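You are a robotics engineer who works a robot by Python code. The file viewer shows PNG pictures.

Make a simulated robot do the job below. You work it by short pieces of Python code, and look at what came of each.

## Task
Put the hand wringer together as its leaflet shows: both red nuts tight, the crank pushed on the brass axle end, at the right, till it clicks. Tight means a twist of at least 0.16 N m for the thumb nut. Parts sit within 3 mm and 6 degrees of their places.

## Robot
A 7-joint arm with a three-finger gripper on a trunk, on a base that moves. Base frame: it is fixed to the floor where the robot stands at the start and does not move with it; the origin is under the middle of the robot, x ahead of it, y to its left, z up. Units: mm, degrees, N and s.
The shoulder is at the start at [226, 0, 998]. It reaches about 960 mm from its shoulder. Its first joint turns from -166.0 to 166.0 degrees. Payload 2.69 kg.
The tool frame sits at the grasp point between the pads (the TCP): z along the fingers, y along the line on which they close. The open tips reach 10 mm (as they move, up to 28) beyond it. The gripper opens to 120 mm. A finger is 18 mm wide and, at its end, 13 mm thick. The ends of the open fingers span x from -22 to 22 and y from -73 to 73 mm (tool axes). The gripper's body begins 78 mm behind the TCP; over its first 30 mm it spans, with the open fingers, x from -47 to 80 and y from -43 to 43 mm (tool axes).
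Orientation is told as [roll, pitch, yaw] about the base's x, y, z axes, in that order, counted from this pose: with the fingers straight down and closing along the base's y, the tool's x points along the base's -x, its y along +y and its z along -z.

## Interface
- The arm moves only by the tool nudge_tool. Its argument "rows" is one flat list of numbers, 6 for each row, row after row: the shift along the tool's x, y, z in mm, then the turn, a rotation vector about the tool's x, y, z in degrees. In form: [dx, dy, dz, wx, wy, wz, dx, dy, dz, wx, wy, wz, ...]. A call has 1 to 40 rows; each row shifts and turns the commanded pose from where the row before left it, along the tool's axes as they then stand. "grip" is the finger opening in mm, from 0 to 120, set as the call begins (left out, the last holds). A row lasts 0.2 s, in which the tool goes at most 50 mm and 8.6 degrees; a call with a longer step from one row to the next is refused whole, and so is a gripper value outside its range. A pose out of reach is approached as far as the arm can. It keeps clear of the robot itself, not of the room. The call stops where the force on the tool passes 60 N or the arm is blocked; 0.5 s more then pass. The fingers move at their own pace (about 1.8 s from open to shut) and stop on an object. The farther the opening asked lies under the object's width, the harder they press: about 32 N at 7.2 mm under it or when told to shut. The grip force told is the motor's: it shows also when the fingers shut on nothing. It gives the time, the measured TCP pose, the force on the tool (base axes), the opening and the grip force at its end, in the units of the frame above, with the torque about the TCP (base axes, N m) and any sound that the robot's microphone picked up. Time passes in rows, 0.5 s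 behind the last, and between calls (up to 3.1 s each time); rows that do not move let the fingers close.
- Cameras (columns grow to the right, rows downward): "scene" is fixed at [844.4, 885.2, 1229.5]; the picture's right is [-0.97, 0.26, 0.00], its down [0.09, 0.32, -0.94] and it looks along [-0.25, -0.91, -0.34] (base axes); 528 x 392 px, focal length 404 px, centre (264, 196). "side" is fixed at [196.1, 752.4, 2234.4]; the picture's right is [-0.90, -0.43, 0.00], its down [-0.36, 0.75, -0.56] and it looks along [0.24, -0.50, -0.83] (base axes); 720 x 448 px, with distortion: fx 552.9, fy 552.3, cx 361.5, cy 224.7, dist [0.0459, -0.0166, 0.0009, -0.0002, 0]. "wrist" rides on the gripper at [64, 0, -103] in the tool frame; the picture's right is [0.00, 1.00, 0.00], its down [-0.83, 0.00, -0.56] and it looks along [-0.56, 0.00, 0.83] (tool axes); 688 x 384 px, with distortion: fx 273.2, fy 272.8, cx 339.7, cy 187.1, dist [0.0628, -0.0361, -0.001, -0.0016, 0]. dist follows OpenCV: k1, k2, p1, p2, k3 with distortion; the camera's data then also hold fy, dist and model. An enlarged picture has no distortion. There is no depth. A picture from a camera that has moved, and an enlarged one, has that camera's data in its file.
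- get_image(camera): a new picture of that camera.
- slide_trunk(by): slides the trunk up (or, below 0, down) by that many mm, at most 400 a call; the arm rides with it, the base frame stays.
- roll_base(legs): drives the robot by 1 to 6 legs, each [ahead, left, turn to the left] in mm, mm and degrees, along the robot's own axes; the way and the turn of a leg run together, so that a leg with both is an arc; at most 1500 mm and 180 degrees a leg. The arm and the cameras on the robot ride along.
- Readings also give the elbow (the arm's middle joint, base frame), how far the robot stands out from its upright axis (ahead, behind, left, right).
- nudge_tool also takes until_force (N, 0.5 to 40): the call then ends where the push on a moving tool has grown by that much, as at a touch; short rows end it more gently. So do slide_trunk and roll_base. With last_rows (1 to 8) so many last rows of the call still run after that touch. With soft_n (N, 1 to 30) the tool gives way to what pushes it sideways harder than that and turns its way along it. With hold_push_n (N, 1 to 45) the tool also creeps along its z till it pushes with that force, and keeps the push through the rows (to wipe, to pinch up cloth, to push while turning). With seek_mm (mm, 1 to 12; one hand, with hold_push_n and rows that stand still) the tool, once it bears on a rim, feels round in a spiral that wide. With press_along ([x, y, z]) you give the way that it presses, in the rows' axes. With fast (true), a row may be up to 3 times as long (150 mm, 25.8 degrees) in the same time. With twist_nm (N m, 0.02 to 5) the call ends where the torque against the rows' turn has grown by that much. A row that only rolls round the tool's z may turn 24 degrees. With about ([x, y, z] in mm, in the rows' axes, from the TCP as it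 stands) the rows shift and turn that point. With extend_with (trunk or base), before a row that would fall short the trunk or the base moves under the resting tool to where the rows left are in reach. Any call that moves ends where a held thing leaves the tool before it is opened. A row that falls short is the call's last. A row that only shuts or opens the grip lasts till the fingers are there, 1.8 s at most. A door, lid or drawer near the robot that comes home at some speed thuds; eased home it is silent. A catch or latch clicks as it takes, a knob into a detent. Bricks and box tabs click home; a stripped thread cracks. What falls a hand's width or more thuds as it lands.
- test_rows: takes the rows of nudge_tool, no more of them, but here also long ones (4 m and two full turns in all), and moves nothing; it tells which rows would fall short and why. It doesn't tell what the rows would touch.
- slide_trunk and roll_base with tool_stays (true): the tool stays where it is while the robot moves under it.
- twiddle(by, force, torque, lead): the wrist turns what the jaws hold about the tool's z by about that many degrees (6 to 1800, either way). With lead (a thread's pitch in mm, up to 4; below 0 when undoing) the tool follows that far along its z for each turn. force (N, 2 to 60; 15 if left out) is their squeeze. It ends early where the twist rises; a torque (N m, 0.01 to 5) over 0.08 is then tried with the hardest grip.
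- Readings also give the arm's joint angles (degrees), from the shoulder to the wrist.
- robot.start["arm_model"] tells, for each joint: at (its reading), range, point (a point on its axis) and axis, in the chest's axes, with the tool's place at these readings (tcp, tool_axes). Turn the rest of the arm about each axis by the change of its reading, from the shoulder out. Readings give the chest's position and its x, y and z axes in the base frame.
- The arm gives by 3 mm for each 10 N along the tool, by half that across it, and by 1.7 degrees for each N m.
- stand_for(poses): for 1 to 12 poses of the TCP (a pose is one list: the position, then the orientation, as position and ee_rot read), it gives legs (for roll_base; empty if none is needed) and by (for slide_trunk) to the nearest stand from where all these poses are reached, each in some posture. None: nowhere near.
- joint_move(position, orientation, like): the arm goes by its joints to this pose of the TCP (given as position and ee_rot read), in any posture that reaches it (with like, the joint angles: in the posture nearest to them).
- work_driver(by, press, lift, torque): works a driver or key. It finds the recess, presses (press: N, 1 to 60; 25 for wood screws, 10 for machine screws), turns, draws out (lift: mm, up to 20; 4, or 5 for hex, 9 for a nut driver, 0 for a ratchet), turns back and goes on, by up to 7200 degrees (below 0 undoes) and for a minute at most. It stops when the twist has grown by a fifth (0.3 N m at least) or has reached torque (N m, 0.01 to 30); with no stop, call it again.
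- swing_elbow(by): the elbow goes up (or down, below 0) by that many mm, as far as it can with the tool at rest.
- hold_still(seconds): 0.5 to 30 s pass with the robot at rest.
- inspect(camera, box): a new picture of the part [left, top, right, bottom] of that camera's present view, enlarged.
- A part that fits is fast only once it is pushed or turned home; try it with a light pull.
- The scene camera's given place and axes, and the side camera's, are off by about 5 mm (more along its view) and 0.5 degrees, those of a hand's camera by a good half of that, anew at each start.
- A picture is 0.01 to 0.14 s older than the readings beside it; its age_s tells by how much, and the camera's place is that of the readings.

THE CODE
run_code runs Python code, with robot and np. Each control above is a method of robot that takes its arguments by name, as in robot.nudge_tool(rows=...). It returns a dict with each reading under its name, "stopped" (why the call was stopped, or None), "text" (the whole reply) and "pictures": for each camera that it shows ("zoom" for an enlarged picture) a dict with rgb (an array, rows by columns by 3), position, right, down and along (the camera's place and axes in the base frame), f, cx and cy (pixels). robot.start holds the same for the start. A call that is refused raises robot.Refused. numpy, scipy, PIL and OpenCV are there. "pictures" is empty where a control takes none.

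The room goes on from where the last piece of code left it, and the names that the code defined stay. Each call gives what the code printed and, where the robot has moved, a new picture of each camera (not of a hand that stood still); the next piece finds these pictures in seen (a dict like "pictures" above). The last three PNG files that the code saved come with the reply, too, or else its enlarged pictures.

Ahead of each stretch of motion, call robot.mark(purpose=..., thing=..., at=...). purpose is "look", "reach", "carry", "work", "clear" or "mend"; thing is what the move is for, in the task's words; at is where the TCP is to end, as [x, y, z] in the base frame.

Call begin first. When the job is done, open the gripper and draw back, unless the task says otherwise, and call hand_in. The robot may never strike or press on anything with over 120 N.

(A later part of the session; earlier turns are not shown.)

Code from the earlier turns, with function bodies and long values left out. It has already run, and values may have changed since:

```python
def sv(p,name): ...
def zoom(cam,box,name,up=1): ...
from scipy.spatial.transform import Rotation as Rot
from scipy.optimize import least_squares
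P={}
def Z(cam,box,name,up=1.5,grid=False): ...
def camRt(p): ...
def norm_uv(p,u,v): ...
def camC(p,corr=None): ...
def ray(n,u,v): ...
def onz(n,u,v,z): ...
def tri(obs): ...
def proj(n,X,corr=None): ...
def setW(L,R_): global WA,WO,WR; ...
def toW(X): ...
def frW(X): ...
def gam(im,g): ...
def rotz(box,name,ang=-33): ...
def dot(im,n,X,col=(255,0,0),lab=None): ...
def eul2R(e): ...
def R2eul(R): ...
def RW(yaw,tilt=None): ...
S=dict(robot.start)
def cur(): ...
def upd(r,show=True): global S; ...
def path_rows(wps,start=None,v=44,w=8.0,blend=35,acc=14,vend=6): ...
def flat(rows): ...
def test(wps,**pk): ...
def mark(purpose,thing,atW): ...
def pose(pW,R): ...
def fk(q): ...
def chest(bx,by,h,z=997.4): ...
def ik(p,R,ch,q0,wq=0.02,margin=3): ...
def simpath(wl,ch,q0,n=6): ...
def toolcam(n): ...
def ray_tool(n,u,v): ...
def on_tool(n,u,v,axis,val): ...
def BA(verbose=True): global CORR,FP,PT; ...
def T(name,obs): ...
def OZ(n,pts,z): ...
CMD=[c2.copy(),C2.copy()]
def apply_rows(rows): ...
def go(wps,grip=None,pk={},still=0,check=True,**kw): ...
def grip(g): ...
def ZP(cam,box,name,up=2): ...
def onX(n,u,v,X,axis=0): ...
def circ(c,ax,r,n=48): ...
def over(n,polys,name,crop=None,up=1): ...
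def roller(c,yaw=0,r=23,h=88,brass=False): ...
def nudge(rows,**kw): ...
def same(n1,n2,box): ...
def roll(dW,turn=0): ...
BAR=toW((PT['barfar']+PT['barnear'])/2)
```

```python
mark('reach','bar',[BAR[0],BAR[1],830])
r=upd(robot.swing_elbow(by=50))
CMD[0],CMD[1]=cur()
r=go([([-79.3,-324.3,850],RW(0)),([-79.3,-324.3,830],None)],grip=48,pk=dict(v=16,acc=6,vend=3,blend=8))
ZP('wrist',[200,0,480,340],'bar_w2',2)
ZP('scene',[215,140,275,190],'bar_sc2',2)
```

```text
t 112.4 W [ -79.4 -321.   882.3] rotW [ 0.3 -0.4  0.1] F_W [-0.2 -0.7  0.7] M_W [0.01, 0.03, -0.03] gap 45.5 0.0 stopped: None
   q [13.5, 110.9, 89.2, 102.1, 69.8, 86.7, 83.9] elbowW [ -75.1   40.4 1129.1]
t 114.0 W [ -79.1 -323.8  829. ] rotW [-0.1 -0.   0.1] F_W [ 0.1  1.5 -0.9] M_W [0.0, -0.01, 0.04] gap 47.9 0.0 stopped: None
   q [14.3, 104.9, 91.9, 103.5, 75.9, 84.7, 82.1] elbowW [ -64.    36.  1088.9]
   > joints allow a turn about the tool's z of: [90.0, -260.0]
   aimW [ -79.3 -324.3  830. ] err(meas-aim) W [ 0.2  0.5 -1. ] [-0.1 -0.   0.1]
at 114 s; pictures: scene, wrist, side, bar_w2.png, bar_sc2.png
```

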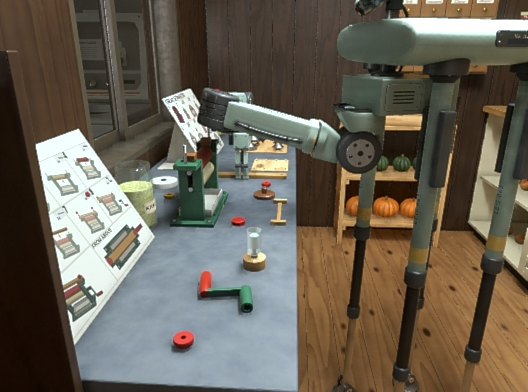

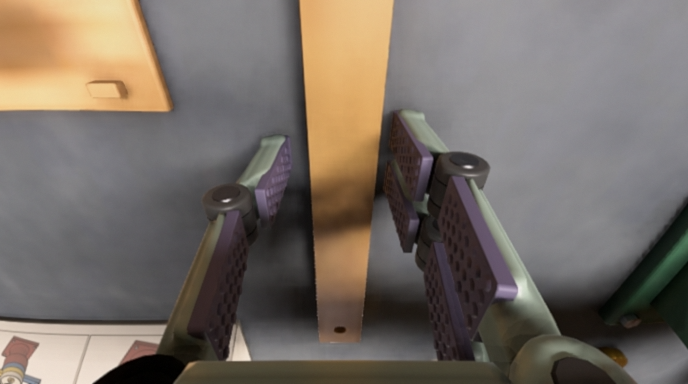

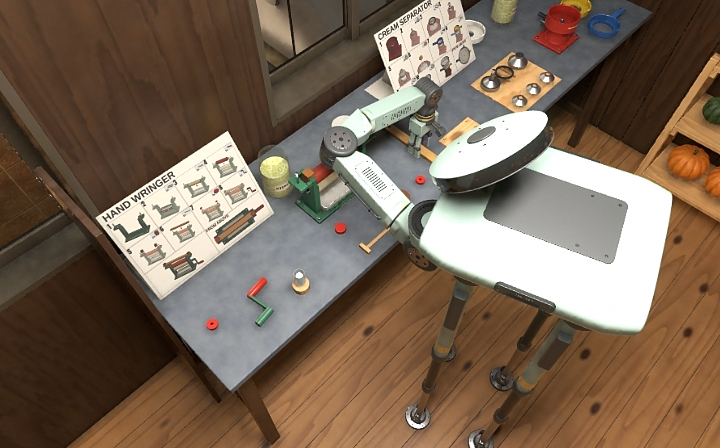

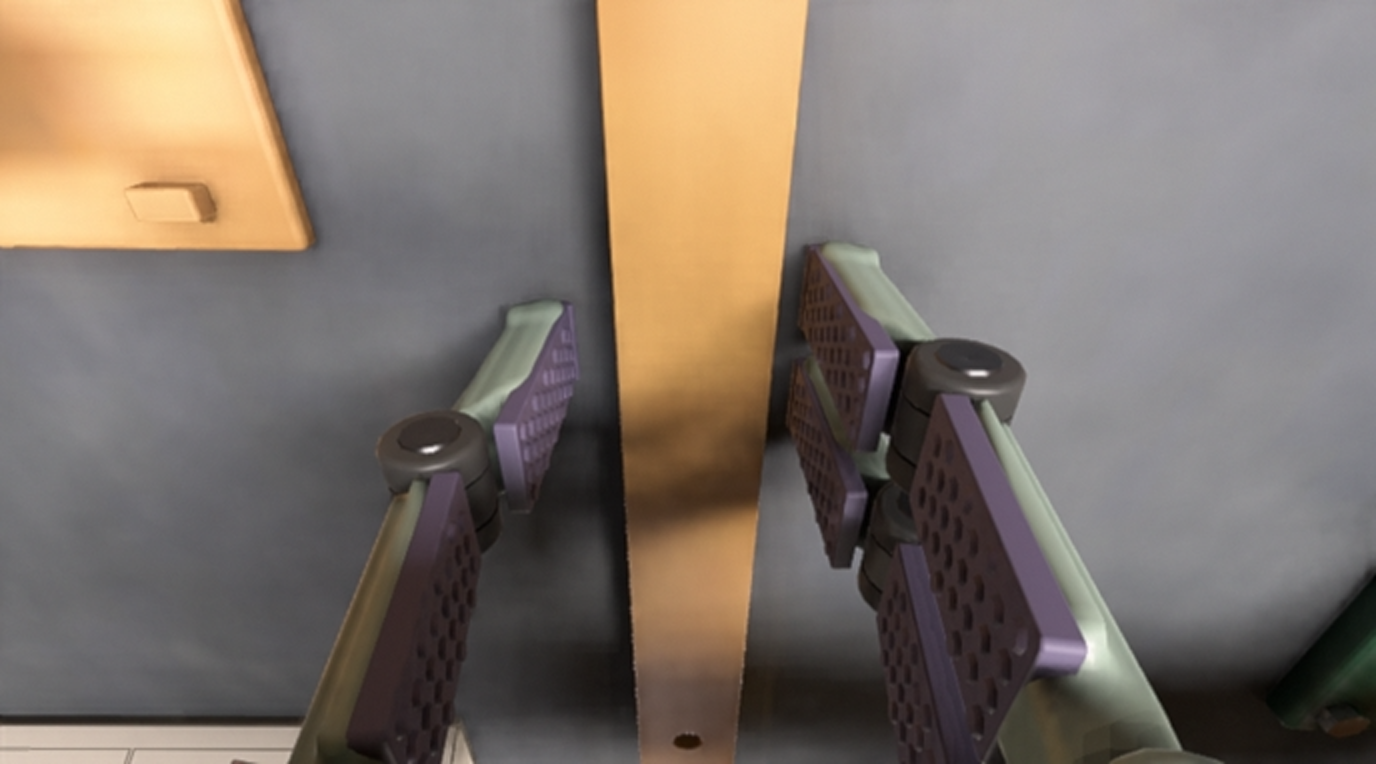

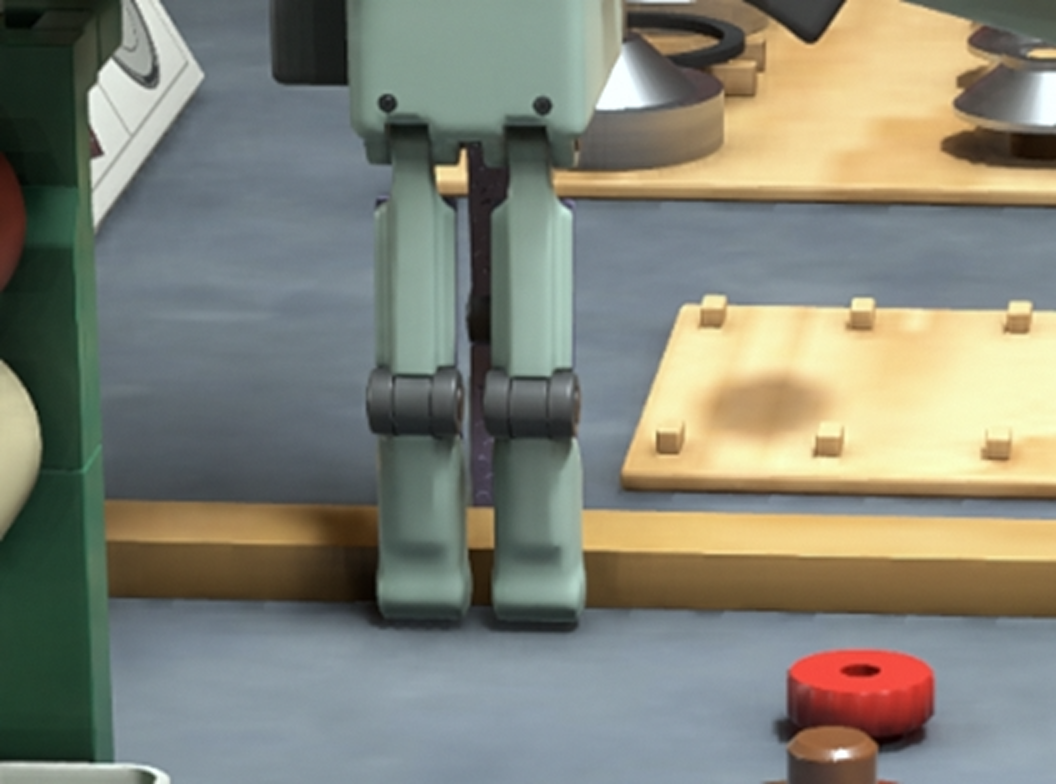

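```python
r=grip(22)
ZP('wrist',[270,270,410,360],'bar_w2',2)
mark('carry','bar',[0,0,1018])
r=go([([-79.3,-324,858],None)],pk=dict(v=12,acc=5,vend=5))
ZP('wrist',[270,270,410,360],'bar_w3',2); s=same('bar_w2','bar_w3',(600,420,790,680)); print(s)
if abs(s[0])<=5 and not r['stopped'] and r['finger_gap']>27:
    r=go([([-82,-322,1070],RW(45)),([-10,-40,1070],RW(90)),([0,-0.6,1066],None),([0,-0.6,1057],None)],pk=dict(v=32,w=6,blend=40,acc=7,vend=3))
    ZP('wrist',[270,270,410,360],'bar_w4',2)
    ZP('scene',[160,110,230,180],'bar_sc4',2)
    ZP('side',[275,100,395,200],'bar_sd4',2)
```

```text
t 114.9 W [ -78.4 -324.3  829.7] rotW [-0.1 -0.   0.1] F_W [0.6 1.1 0.6] M_W [0.01, 0.03, 0.0] gap 32.0 29.9 stopped: None
   q [14.3, 105.0, 91.8, 103.5, 75.8, 84.7, 82.1] elbowW [ -64.    36.  1088.9]
   > mean force: [0.02, 0.41, 0.54]
   > joints allow a turn about the tool's z of: [90.0, -260.0]
   aimW [ -79.3 -324.3  830. ] err(meas-aim) W [ 0.9 -0.  -0.3] [-0.1 -0.   0.1]
t 116.0 W [ -78.  -323.6  859.1] rotW [-0.1 -0.   0.1] F_W [-0.3  0.6 -1.3] M_W [-0.01, 0.03, 0.01] gap 32.0 29.4 stopped: None
   q [14.1, 106.8, 89.3, 102.5, 73.4, 86.9, 82.8] elbowW [ -69.5   38.5 1100.6]
   > joints allow a turn about the tool's z of: [90.0, -260.0]
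   aimW [ -79.3 -324.   858. ] err(meas-aim) W [1.3 0.4 1.1] [-0.1 -0.   0.1]
(np.int64(0), 0.9304375052452087)
t 120.9 W [  -0.3    1.3 1056.6] rotW [-0.1  0.  89.9] F_W [-0.8  0.1 -0.2] M_W [0.01, -0.02, 0.03] gap 32.0 29.9 stopped: None
   q [-33.5, 115.1, 63.7, 101.6, 58.6, 108.0, 30.1] elbowW [-191.4  276.8 1161.8]
   > joints allow a turn about the tool's z of: [140.0, -200.0]
   aimW [   0.    -0.6 1057. ] err(meas-aim) W [-0.3  1.9 -0.4] [-0.  -0.1 -0.1]
at 121 s; pictures: scene, wrist, side, bar_w4.png, bar_sc4.png, bar_sd4.png
```

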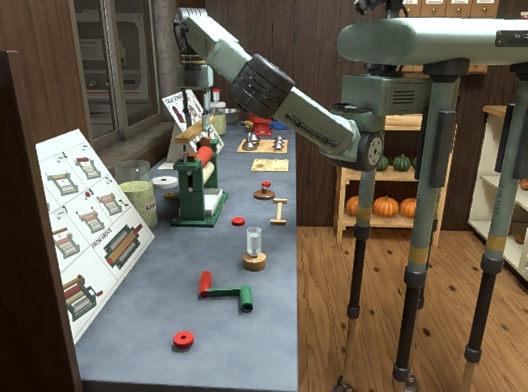

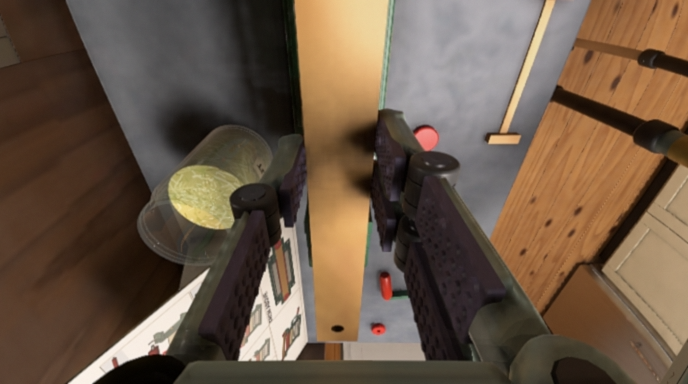

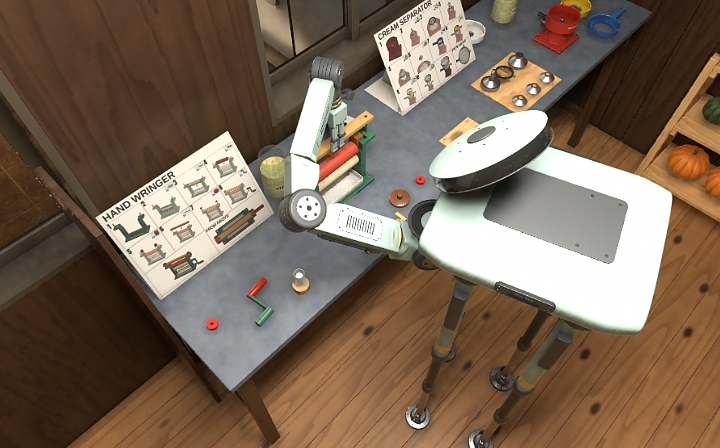

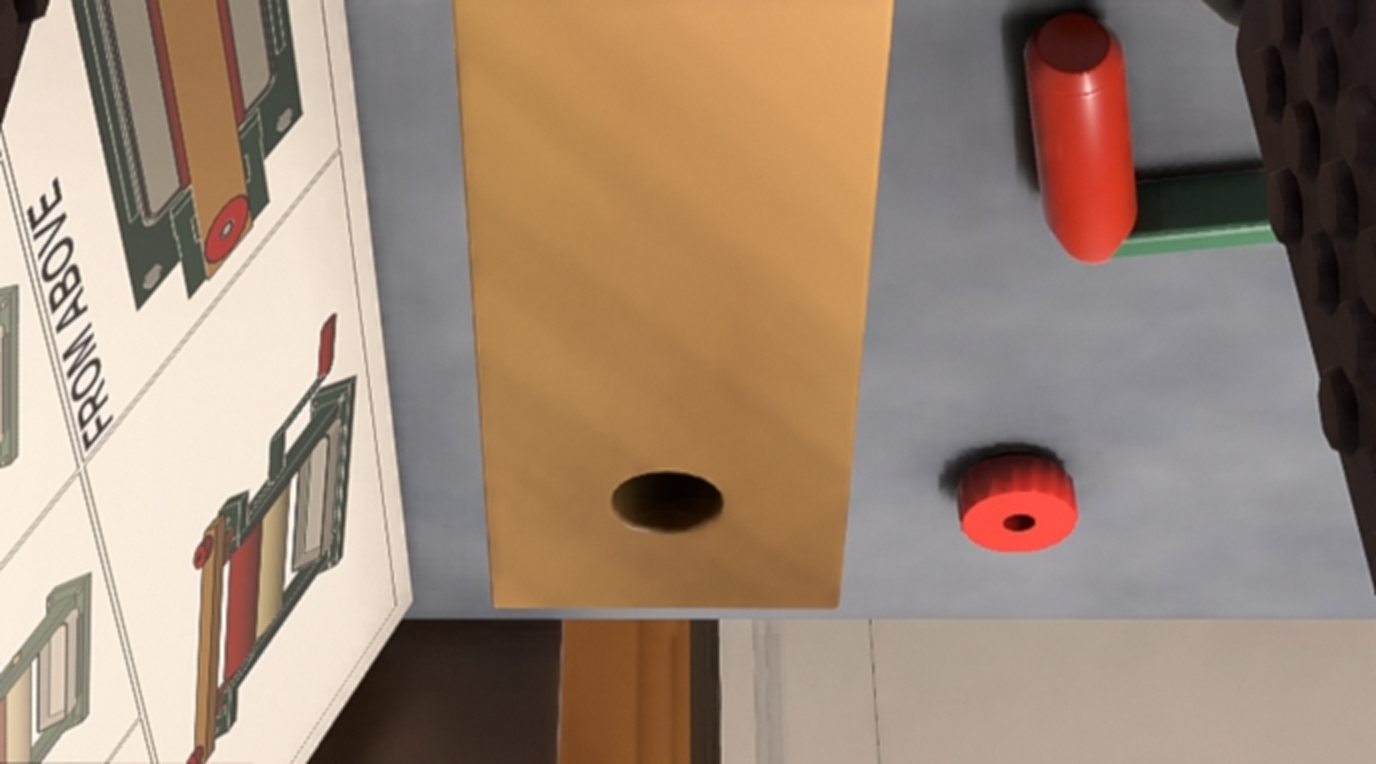

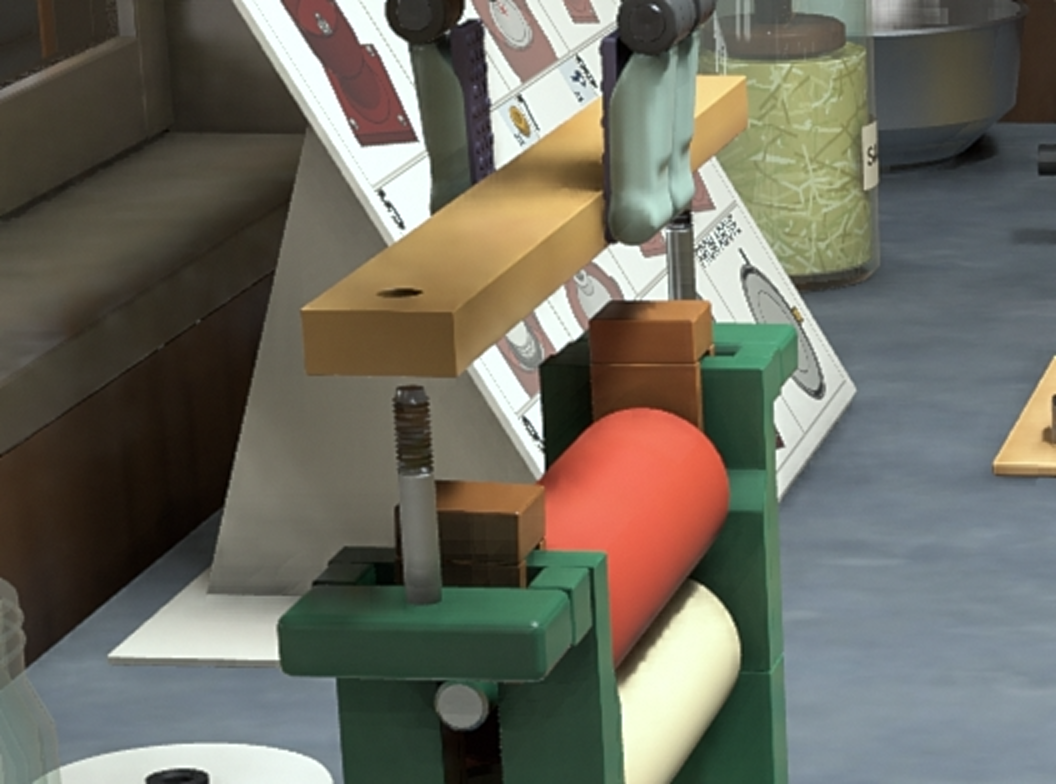

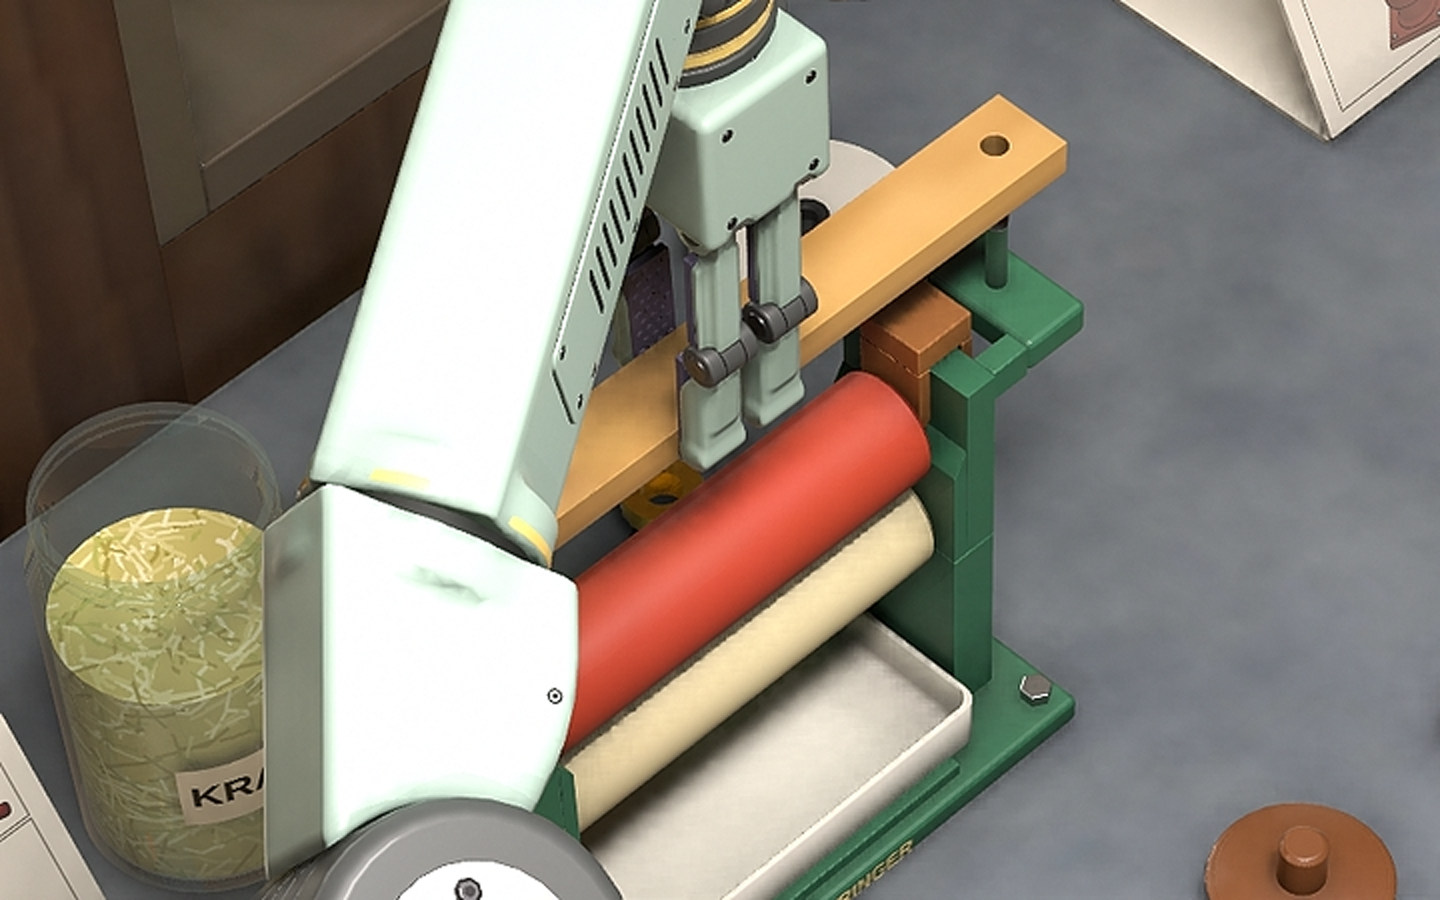

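```python
SL=T('stud L top',[('bar_sc4',410,389),('f_side3',161,160)])
SR=T('stud R top',[('b2_sc5',505,190),('r_sd4',978,58)])
def fitbar(obs,x0,verbose=True):
    def pts(x,k):
        hl,hh,hw,th=x[6:10]; sx,sy,sz,hole=k
        return x[:3]+Rot.from_rotvec(np.radians(x[3:6])).apply([sx*hw,sy*(hh if hole else hl),-th*sz])
    def res(x):
        r=[]
        for n,u,v,k in obs:
            X=frW(pts(x,k)); d=np.linalg.norm(X-P[n]['position']); r+=list((proj(n,X)-[u,v])/(P[n]['f']/d)/(0.25 if P[n]['cam']!='wrist' else 1.5))
        return np.r_[r,(x[6]-158)/1,(x[7]-140)/0.4,(x[8]-16)/0.3,(x[9]-14.2)/0.4,x[4]/1.0]
    s=least_squares(res,x0); x=s.x
    print('fit',np.round(x,2).tolist(),'cost',round(s.cost,1)); print('holeL',pts(x,(0,1,1,1)),'holeR',pts(x,(0,-1,1,1))); return x
obs=[('bar_sc4',302,310,(1,1,0,0)),('bar_sc4',453,312,(-1,1,0,0)),('bar_sc4',306,374,(1,1,1,0)),('bar_sc4',457,376,(-1,1,1,0)),('bar_sc4',398,292,(0,1,0,1)),('bar_sc4',746,76,(-1,-1,0,0)),('bar_sc4',747,127,(-1,-1,1,0)),
('bar_sd4',998,94,(1,-1,0,0)),('bar_sd4',1066,143,(-1,-1,0,0)),('bar_sd4',1066,173,(-1,-1,1,0)),('bar_sd4',994,145,(0,-1,0,1)),('bar_w4',667,502,(0,1,0,1))]
xb=fitbar(obs,np.array([0,0,1044,0,0,0,158,140,16,14.2]))
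print(on_tool('bar_w4',667,502,2,12.4),on_tool('bar_w4',612,502,2,12.4),on_tool('bar_w4',723,502,2,12.4))
```

```text
stud L top W [   0.2  140.1 1023.9] [0.0, 0.0]
stud R top W [   0.4 -140.3 1023.7] [0.1, 0.1]
fit [0.2, 1.73, 1044.72, -0.03, 0.05, -0.19, 157.5, 139.86, 15.93, 13.76] cost 7.0
holeL [   0.6  141.6 1030.9] holeR [  -0.3 -138.1 1031. ]
[-139.7   -0.8   12.4] [-139.7   -5.6   12.4] [-139.7    4.    12.4]
at 121 s; pictures: none, as the robot has not moved
```

```python
r=go([([0.15,-2.45,1054],RW(90.23)),([0.15,-2.45,1012],None)],pk=dict(v=3.2,acc=1.5,vend=2,blend=1),until_force=7)
ZP('scene',[160,110,230,180],'bar_sc5',2)
ZP('side',[275,100,395,200],'bar_sd5',2)
```

```text
t 124.5 W [   0.8   -1.8 1019.3] rotW [ 0.   0.  90.5] F_W [0.7 0.7 1.3] M_W [-0.04, 0.01, 0.0] gap 32.0 29.0 stopped: stopped in row 16: the force on the tool changed by as much as was asked; the commanded pose now lies on the row's line, as far along as the tool got
   q [-34.1, 112.3, 66.4, 106.1, 61.1, 104.5, 28.4] elbowW [-190.   284.2 1147.7]
   > joints allow a turn about the tool's z of: [150.0, -200.0]
   > stopped in row 16: the force on the tool changed by as much as was asked; the commanded pose now lies on the row's line, as far along as the tool got
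   aimW [   0.1   -2.4 1019.3] err(meas-aim) W [0.7 0.6 0. ] [-0.  -0.   0.2]
at 125 s; pictures: scene, wrist, side, bar_sc5.png, bar_sd5.png
```

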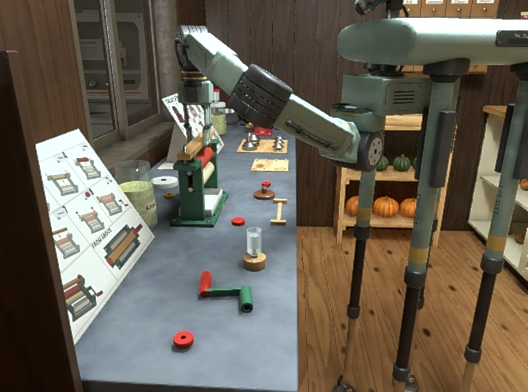

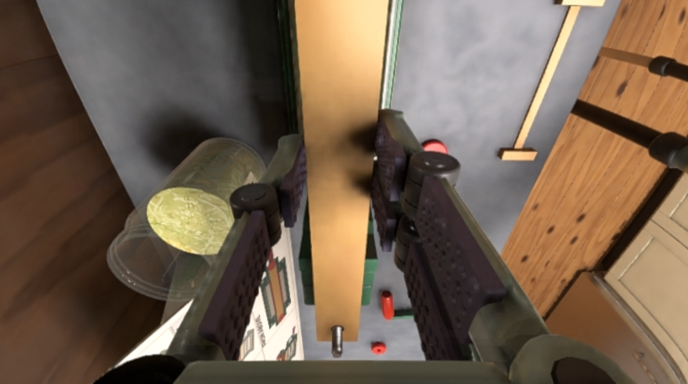

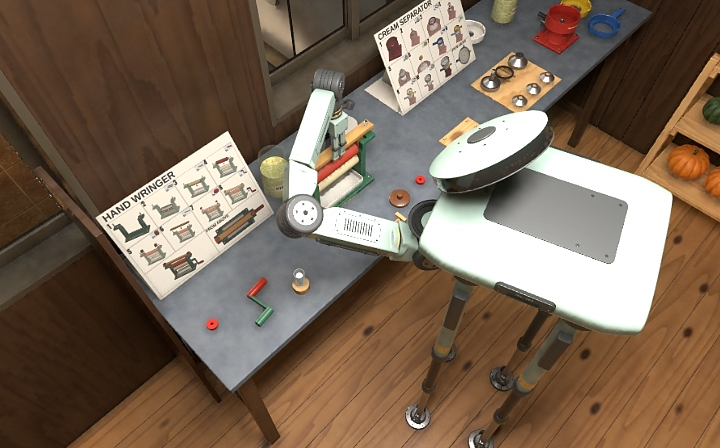

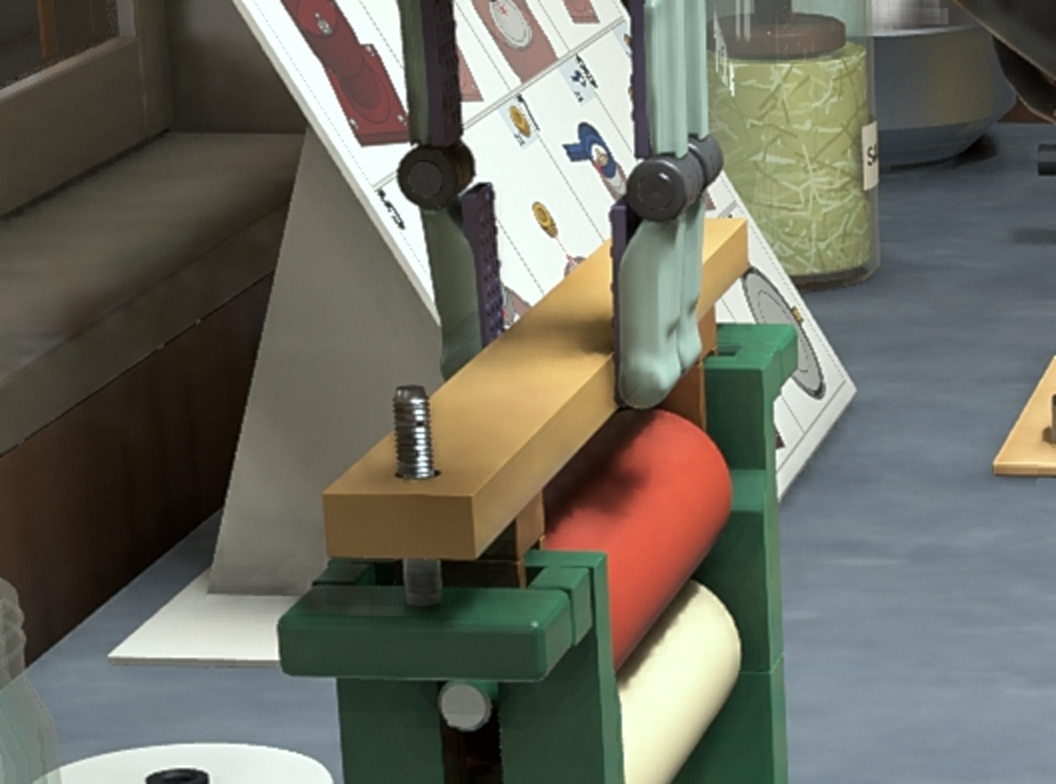

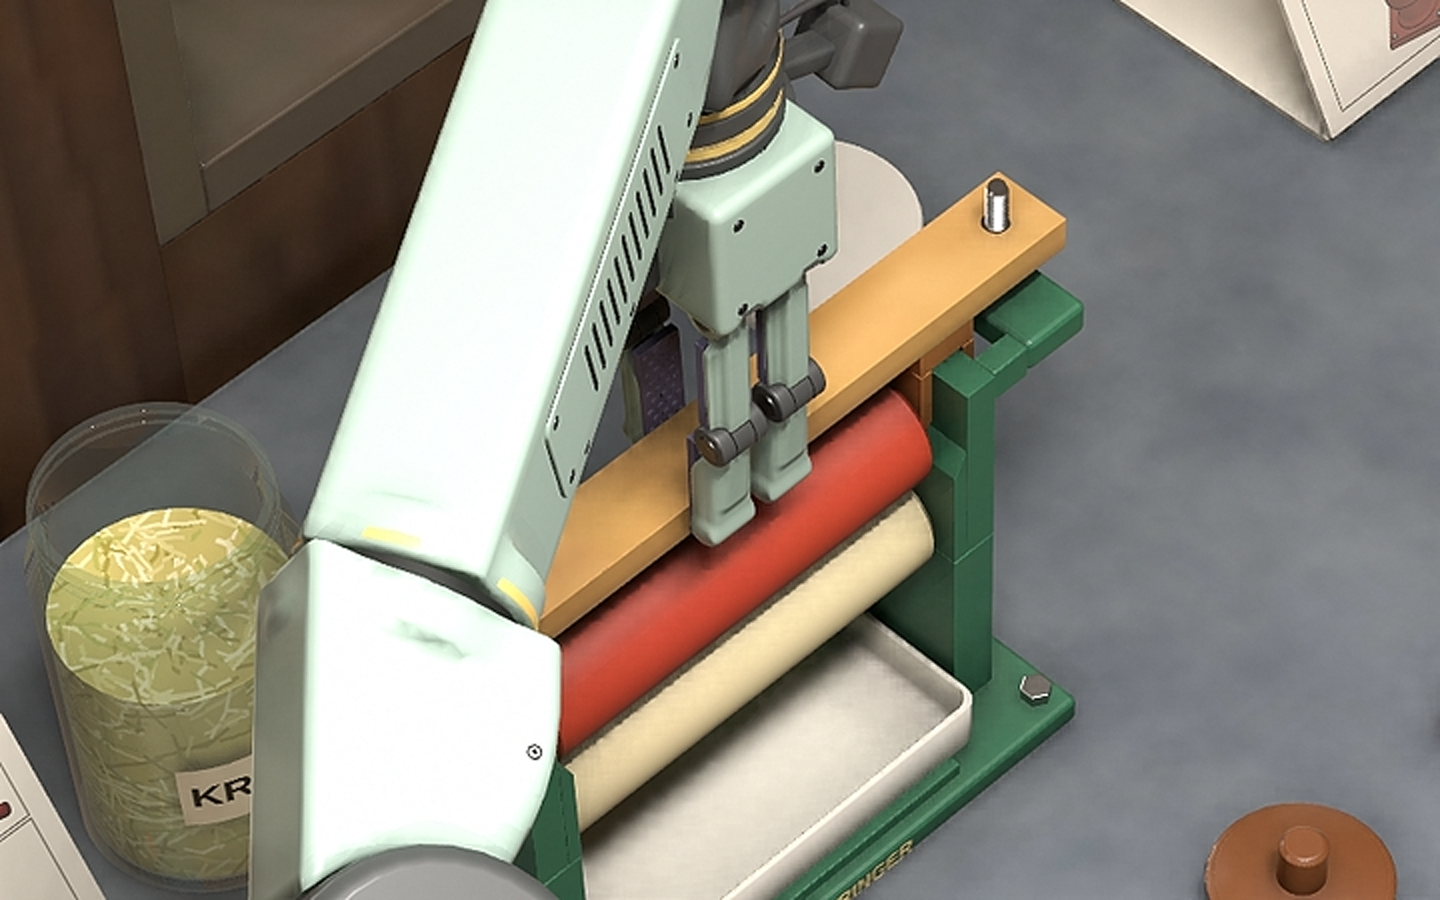

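```python
p=ZP('scene',[176,140,196,160],'thr',2)
N1=toW(PT['nut1']); print(N1)
bx,by,bh=S['robot x, y, heading']
simpath([('up',[0,-2,1060],RW(90)),('via',[-120,-110,1050],RW(90)),('hover',[N1[0],N1[1],880],RW(90)),('grip',[N1[0],N1[1],831],RW(90)),('stud',[0,-140,1060],RW(90))],chest(bx,by,bh),S['joint angles'])
mark('clear','bar',[0,-2,1060])
r=grip(48)
mark('reach','right red nut',[N1[0],N1[1],831.5])
r=go([([0,-2.4,1062],None),([-130,-130,1040],RW(90)),([N1[0],N1[1],930],None),([N1[0],N1[1],875],None)],pk=dict(v=38,blend=25,acc=9,vend=4))
ZP('wrist',[260,60,420,200],'n_w1',2)
ZP('scene',[240,160,290,200],'n_sc1',2)
```

```text
[-169.8 -222.9  817.1]
up [-33.2 115.4  63.3 101.7  58.1 108.   29.3] err 0.0 elbow [-191.   276.8 1166.3] minz 1150
via [-26.3 121.   57.8 116.9  47.4 100.1   5.5] err 0.0 elbow [-179.5  236.2 1198.9] minz 1171
hover [ -2.9 120.1  83.2 128.2  61.9  76.7 -14.6] err 0.0 elbow [-110.5  127.7 1181.7] minz 1182
grip [ -0.5 117.7  90.5 130.5  68.4  72.1 -17.3] err 0.0 elbow [ -98.2  117.7 1164.7] minz 1165
stud [-13.4 121.   71.2  94.8  56.5 103.5  18.4] err 0.0 elbow [-137.1  178.6 1192.5] minz 1171
t 125.2 W [   0.9   -1.8 1019.3] rotW [ 0.   0.  90.5] F_W [-0.8 -0.3 -0.1] M_W [0.0, -0.01, -0.01] gap 48.5 0.2 stopped: None
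   q [-34.1, 112.3, 66.4, 106.1, 61.1, 104.5, 28.4] elbowW [-190.   284.2 1147.7]
   > mean force: [0.23, 0.2, 0.12]
   > joints allow a turn about the tool's z of: [150.0, -200.0]
   aimW [   0.1   -2.4 1019.3] err(meas-aim) W [0.8 0.7 0. ] [-0.  -0.   0.2]
t 128.6 W [-166.5 -222.8  875.2] rotW [ 0.1  0.  90.5] F_W [ 0.   0.2 -0.1] M_W [-0.02, -0.03, -0.06] gap 48.5 0.2 stopped: None
   q [-1.2, 107.4, 78.7, 128.0, 69.4, 87.9, -19.4] elbowW [ -84.5  131.8 1112.7]
   > joints allow a turn about the tool's z of: [190.0, -160.0]
   aimW [-169.8 -222.9  875. ] err(meas-aim) W [3.3 0.2 0.2] [-0.   0.1  0.5]
at 129 s; pictures: scene, wrist, side, thr.png, n_w1.png, n_sc1.png
```

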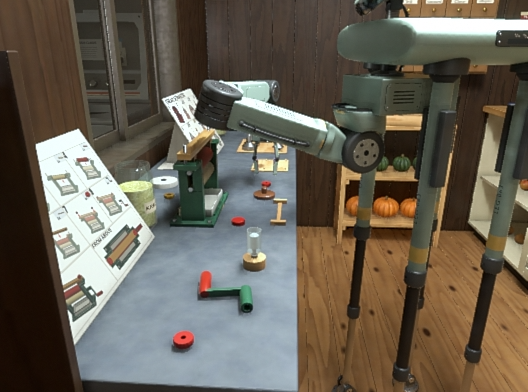

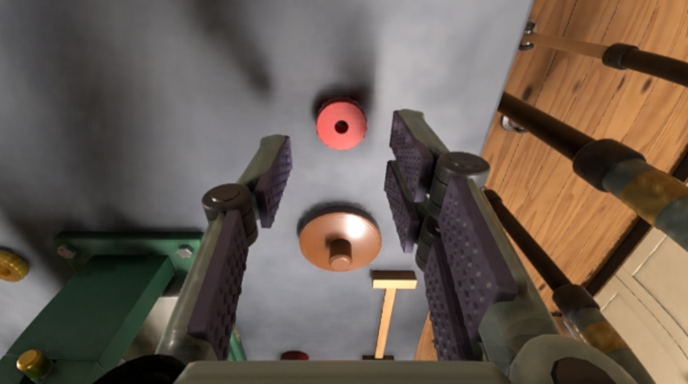

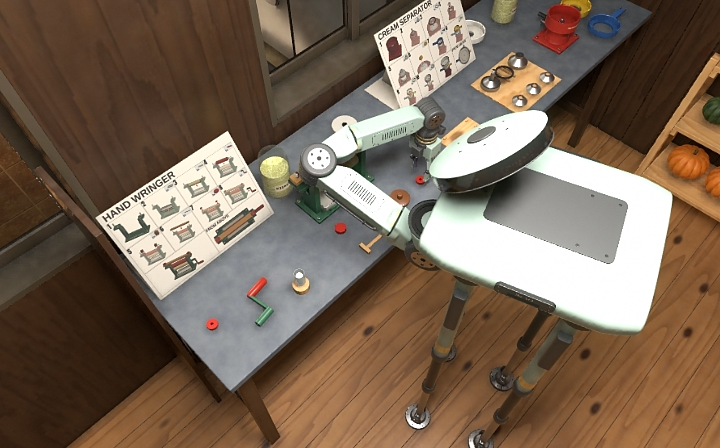

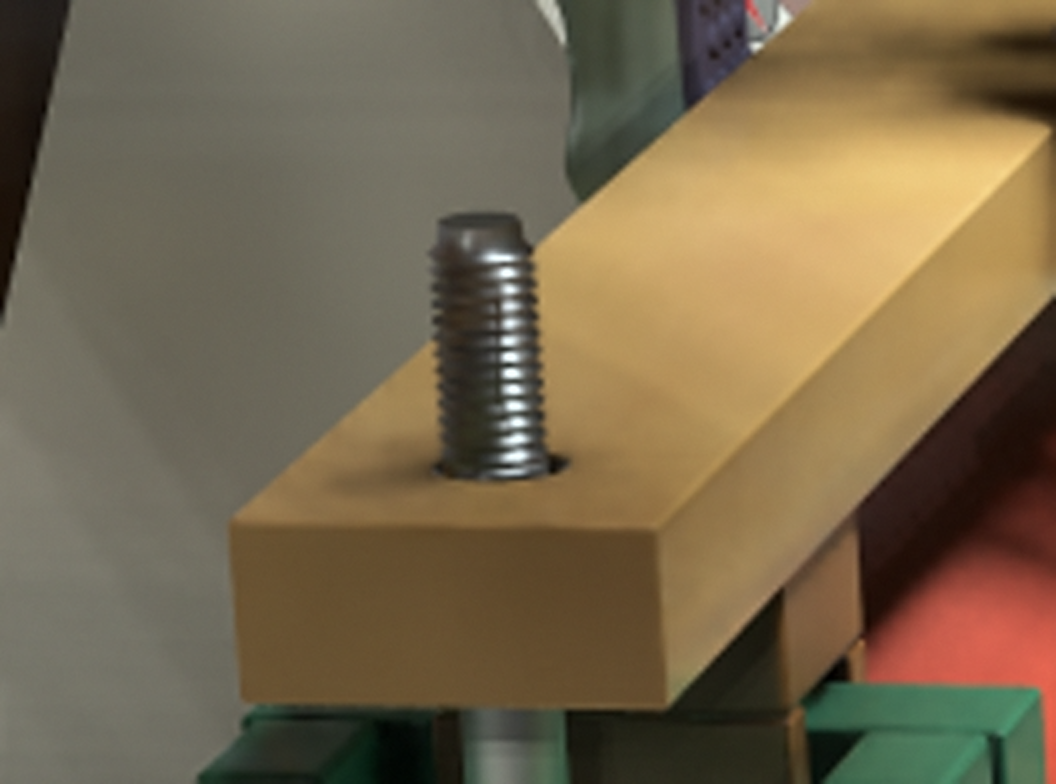

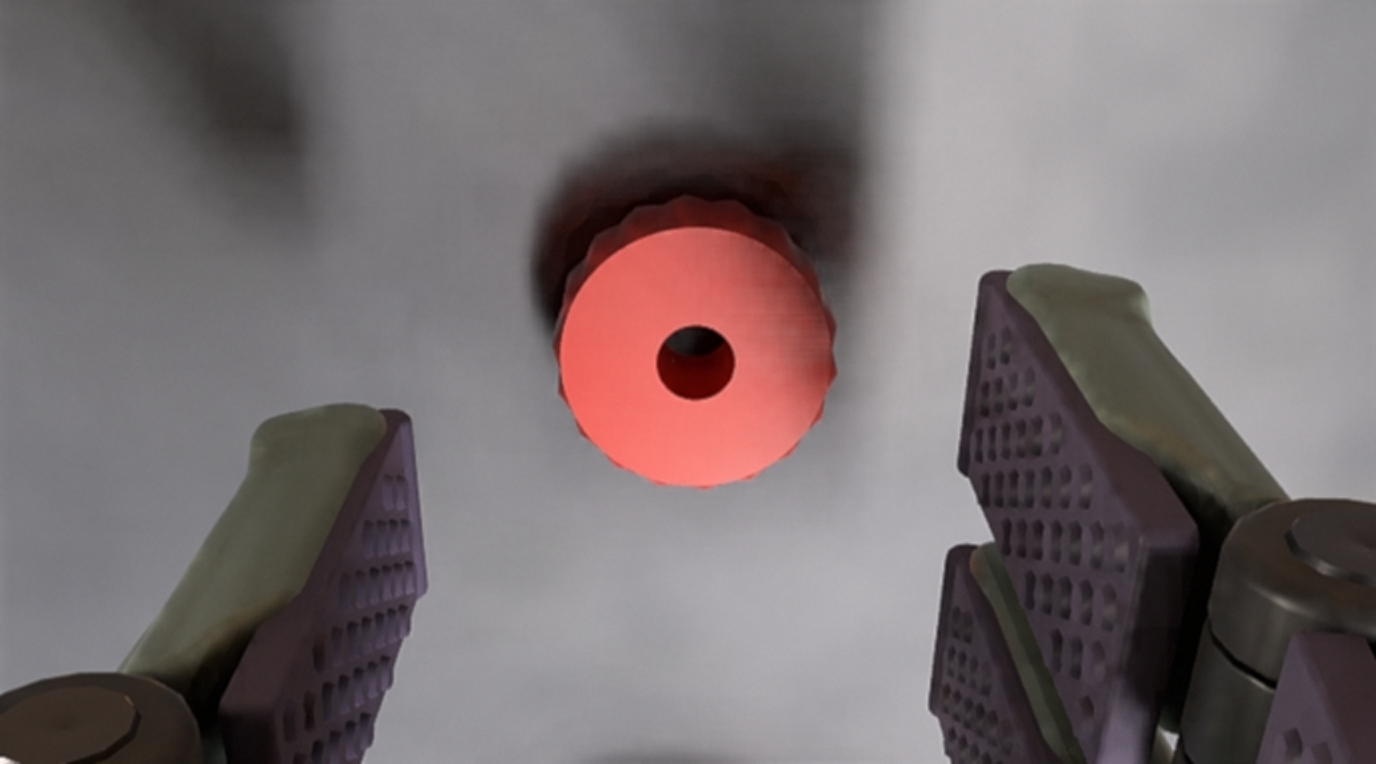

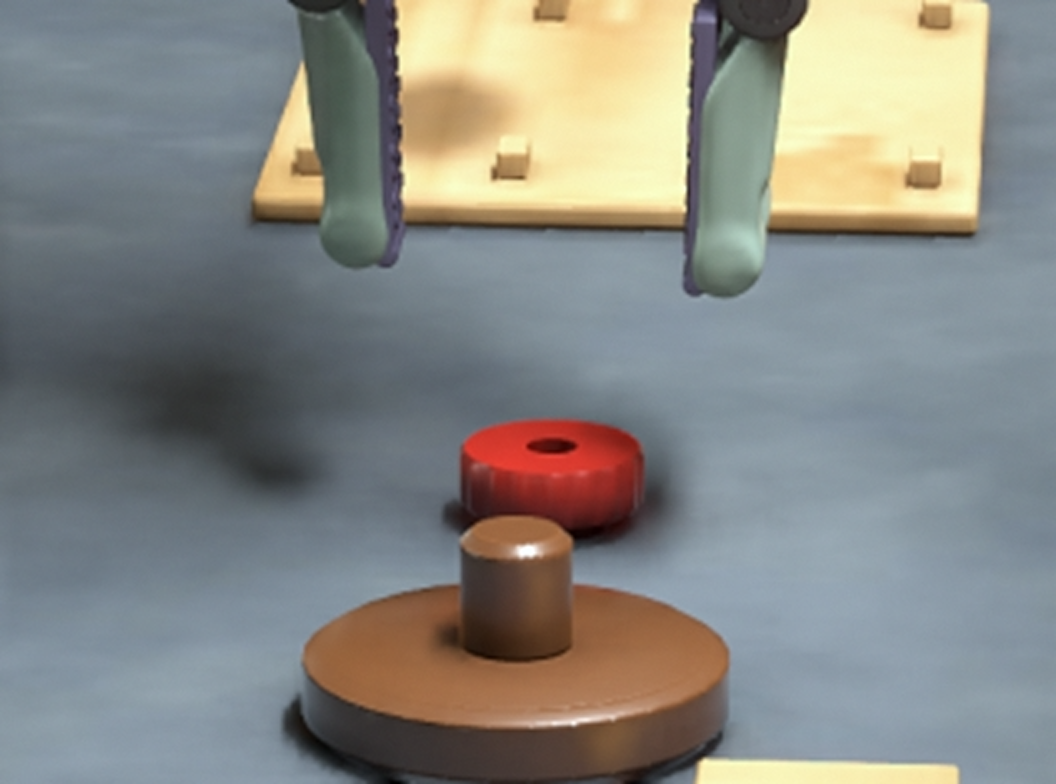

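```python
nt=on_tool('n_w1',696,362,2,58); print(nt,'dia',on_tool('n_w1',836,360,2,59)-on_tool('n_w1',554,360,2,59),'hole',on_tool('n_w1',735,362,2,58)-on_tool('n_w1',657,362,2,58))
print('tips',onX('n_sc1',725,297,-201,1),onX('n_sc1',356,268,-214,1), 'nut',onX('n_sc1',552,446,-222.9,1))
tg=toW(CMD[0]+CMD[1]@nt); print(tg)
r=go([([tg[0],tg[1],850],None),([tg[0],tg[1],831],None)],pk=dict(v=14,acc=6,vend=3,blend=6))
ZP('wrist',[260,80,420,220],'n_w2',2)
ZP('scene',[240,160,290,200],'n_sc2',2)
```

```text
[-0.9  2.4 58. ] dia [ 0.2 31.2  0. ] hole [0.1 8.6 0. ]
tips [-200.2 -201.   850.8] [-137.3 -214.   850.5] nut [-170.  -222.9  816.9]
[-172.1 -222.   817. ]
t 130.2 W [-171.  -221.2  831.4] rotW [ 0.   0.  90.4] F_W [0.7 0.2 0.3] M_W [-0.01, 0.02, -0.01] gap 48.5 0.1 stopped: None
   q [-0.5, 104.3, 84.3, 130.6, 75.4, 84.9, -21.3] elbowW [ -72.2  124.3 1089.3]
   > joints allow a turn about the tool's z of: [190.0, -150.0]
   aimW [-172.1 -222.   831. ] err(meas-aim) W [1.2 0.8 0.4] [-0.  -0.   0.4]
at 130 s; pictures: scene, wrist, side, n_w2.png, n_sc2.png
```

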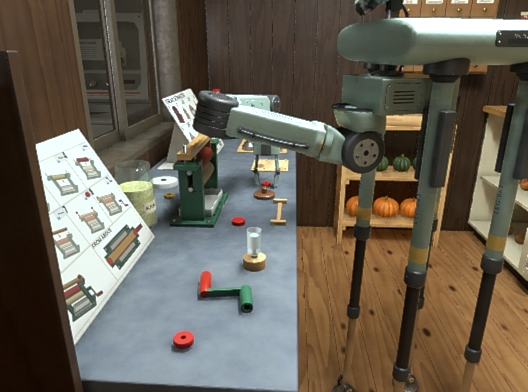

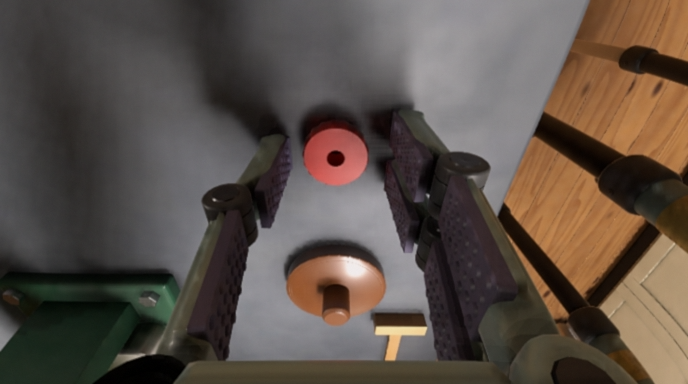

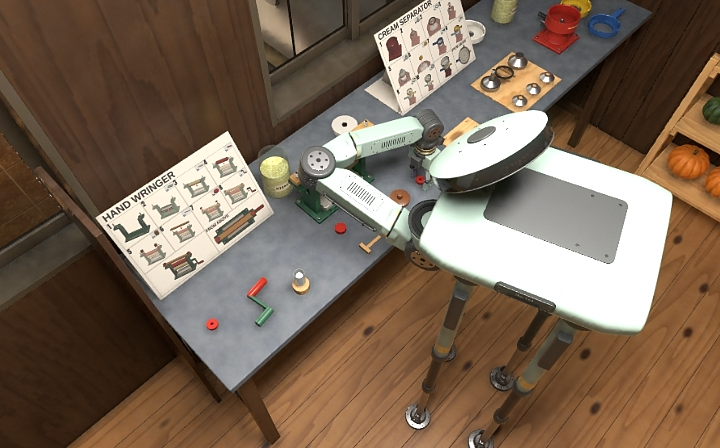

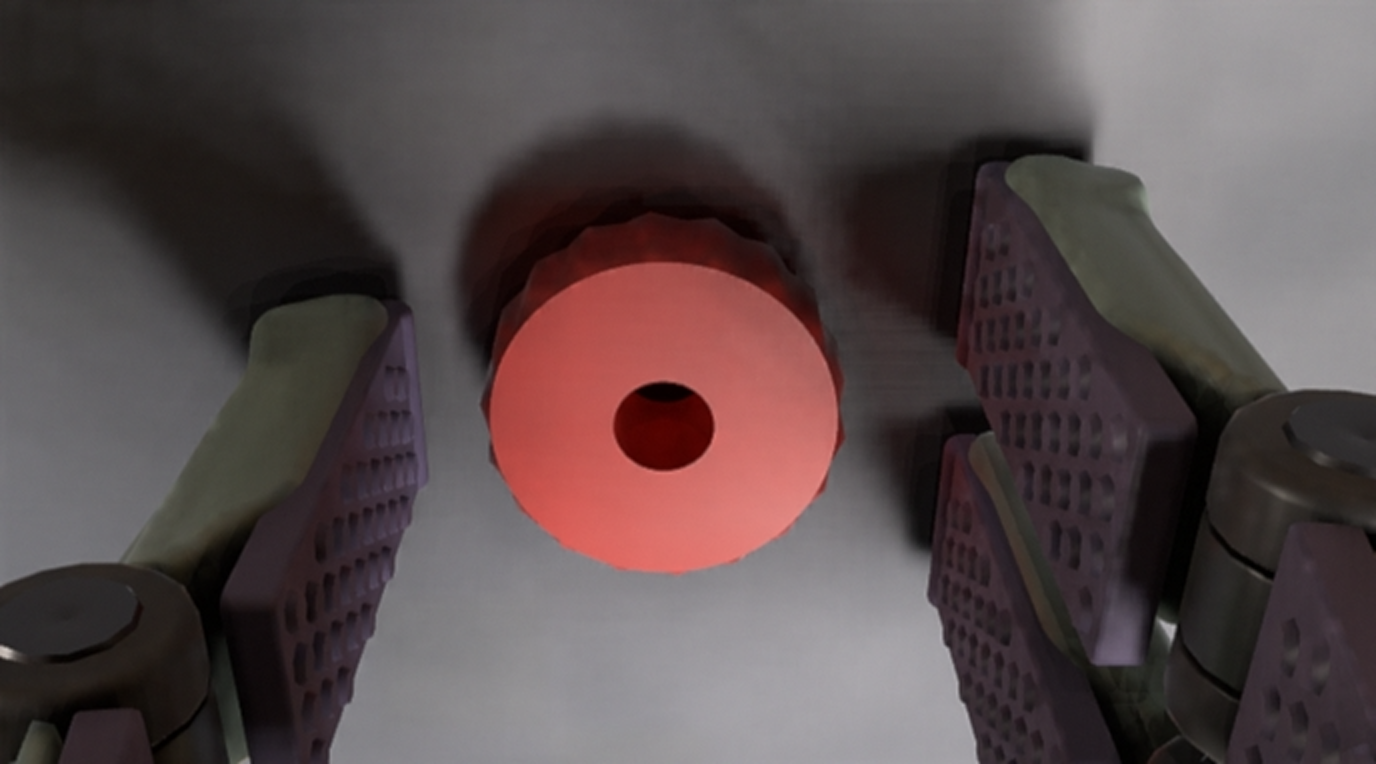

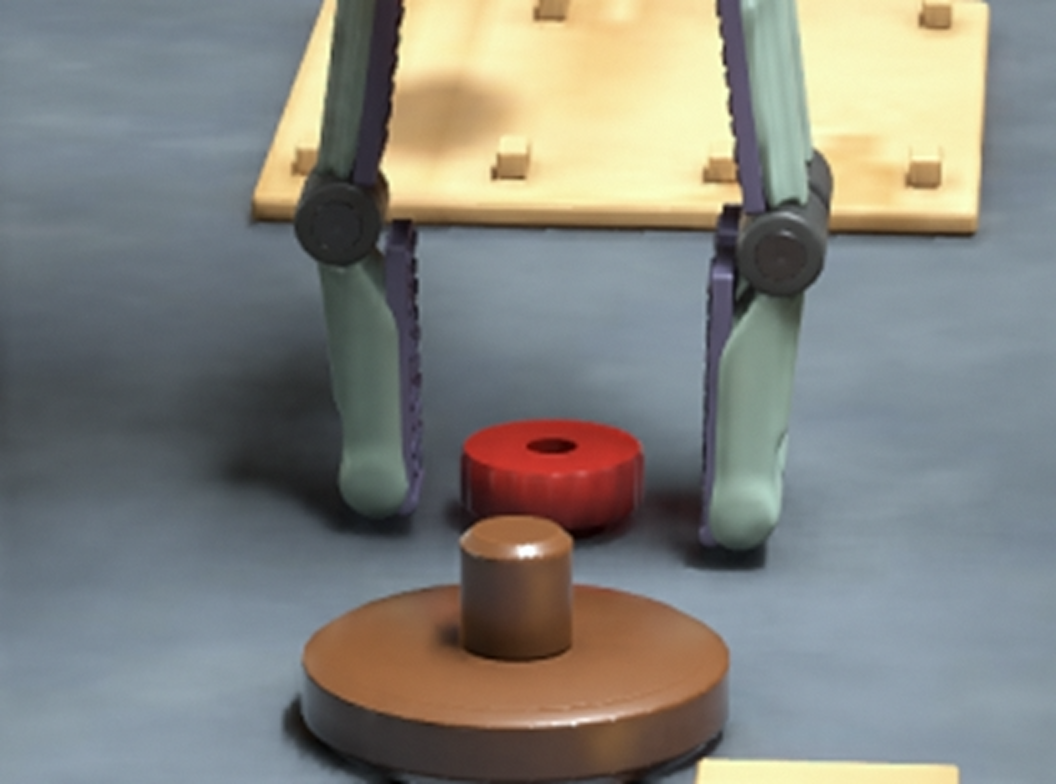

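```python
print(on_tool('n_w2',664,426,2,14.3))
r=grip(20)
ZP('wrist',[260,80,420,220],'n_w2',2)
mark('carry','right red nut',[0.4,-140.3,1050])
r=go([([-171,-221,858],None)],pk=dict(v=12,acc=5,vend=5))
ZP('wrist',[260,80,420,220],'n_w3',2); s=same('n_w2','n_w3',(590,350,740,500)); print(s)
if abs(s[0])<=5 and not r['stopped'] and r['finger_gap']>25:
    r=go([([-125,-200,1070],RW(90)),([-0.3,-141.3,1070],None),([-0.3,-141.3,1059],None)],pk=dict(v=32,blend=40,acc=7,vend=3))
    ZP('wrist',[260,80,420,220],'n_w4',2)
    ZP('scene',[190,112,230,152],'n_sc4',2)
    ZP('side',[345,95,390,140],'n_sd4',1.5)
```

```text
[ 2.4 -2.4 14.3]
t 131.1 W [-171.  -221.1  831.3] rotW [ 0.   0.  90.4] F_W [-0.   0.7  0. ] M_W [0.0, 0.0, 0.04] gap 30.7 31.0 stopped: None
   q [-0.6, 104.3, 84.3, 130.6, 75.4, 84.9, -21.3] elbowW [ -72.2  124.3 1089.3]
   > mean force: [0.11, 0.02, 0.1]
   > joints allow a turn about the tool's z of: [190.0, -150.0]
   aimW [-172.1 -222.   831. ] err(meas-aim) W [1.1 0.9 0.3] [-0.  -0.   0.4]
t 132.2 W [-170.2 -219.8  858.9] rotW [ 0.   0.  90.5] F_W [ 0.5 -0.2 -0.5] M_W [0.02, 0.02, -0.01] gap 30.7 30.6 stopped: None
   q [-1.2, 105.9, 80.6, 129.5, 71.8, 86.9, -20.4] elbowW [ -76.6  130.2 1099.4]
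   > joints allow a turn about the tool's z of: [190.0, -160.0]
   aimW [-171. -221.  858.] err(meas-aim) W [0.8 1.2 0.9] [-0.  -0.   0.5]
(np.int64(0), 0.682458221912384)
t 135.7 W [   0.4 -139.2 1059.3] rotW [ 0.  -0.1 90.4] F_W [ 0.1 -0.2  0.1] M_W [0.04, 0.04, -0.02] gap 30.7 31.3 stopped: None
   q [-9.3, 111.6, 63.9, 94.6, 64.4, 112.3, 13.4] elbowW [-110.3  171.7 1143.8]
   > joints allow a turn about the tool's z of: [160.0, -190.0]
   aimW [  -0.3 -141.3 1059. ] err(meas-aim) W [0.7 2.1 0.3] [0.1 0.  0.4]
at 136 s; pictures: scene, wrist, side, n_w4.png, n_sc4.png, n_sd4.png
```

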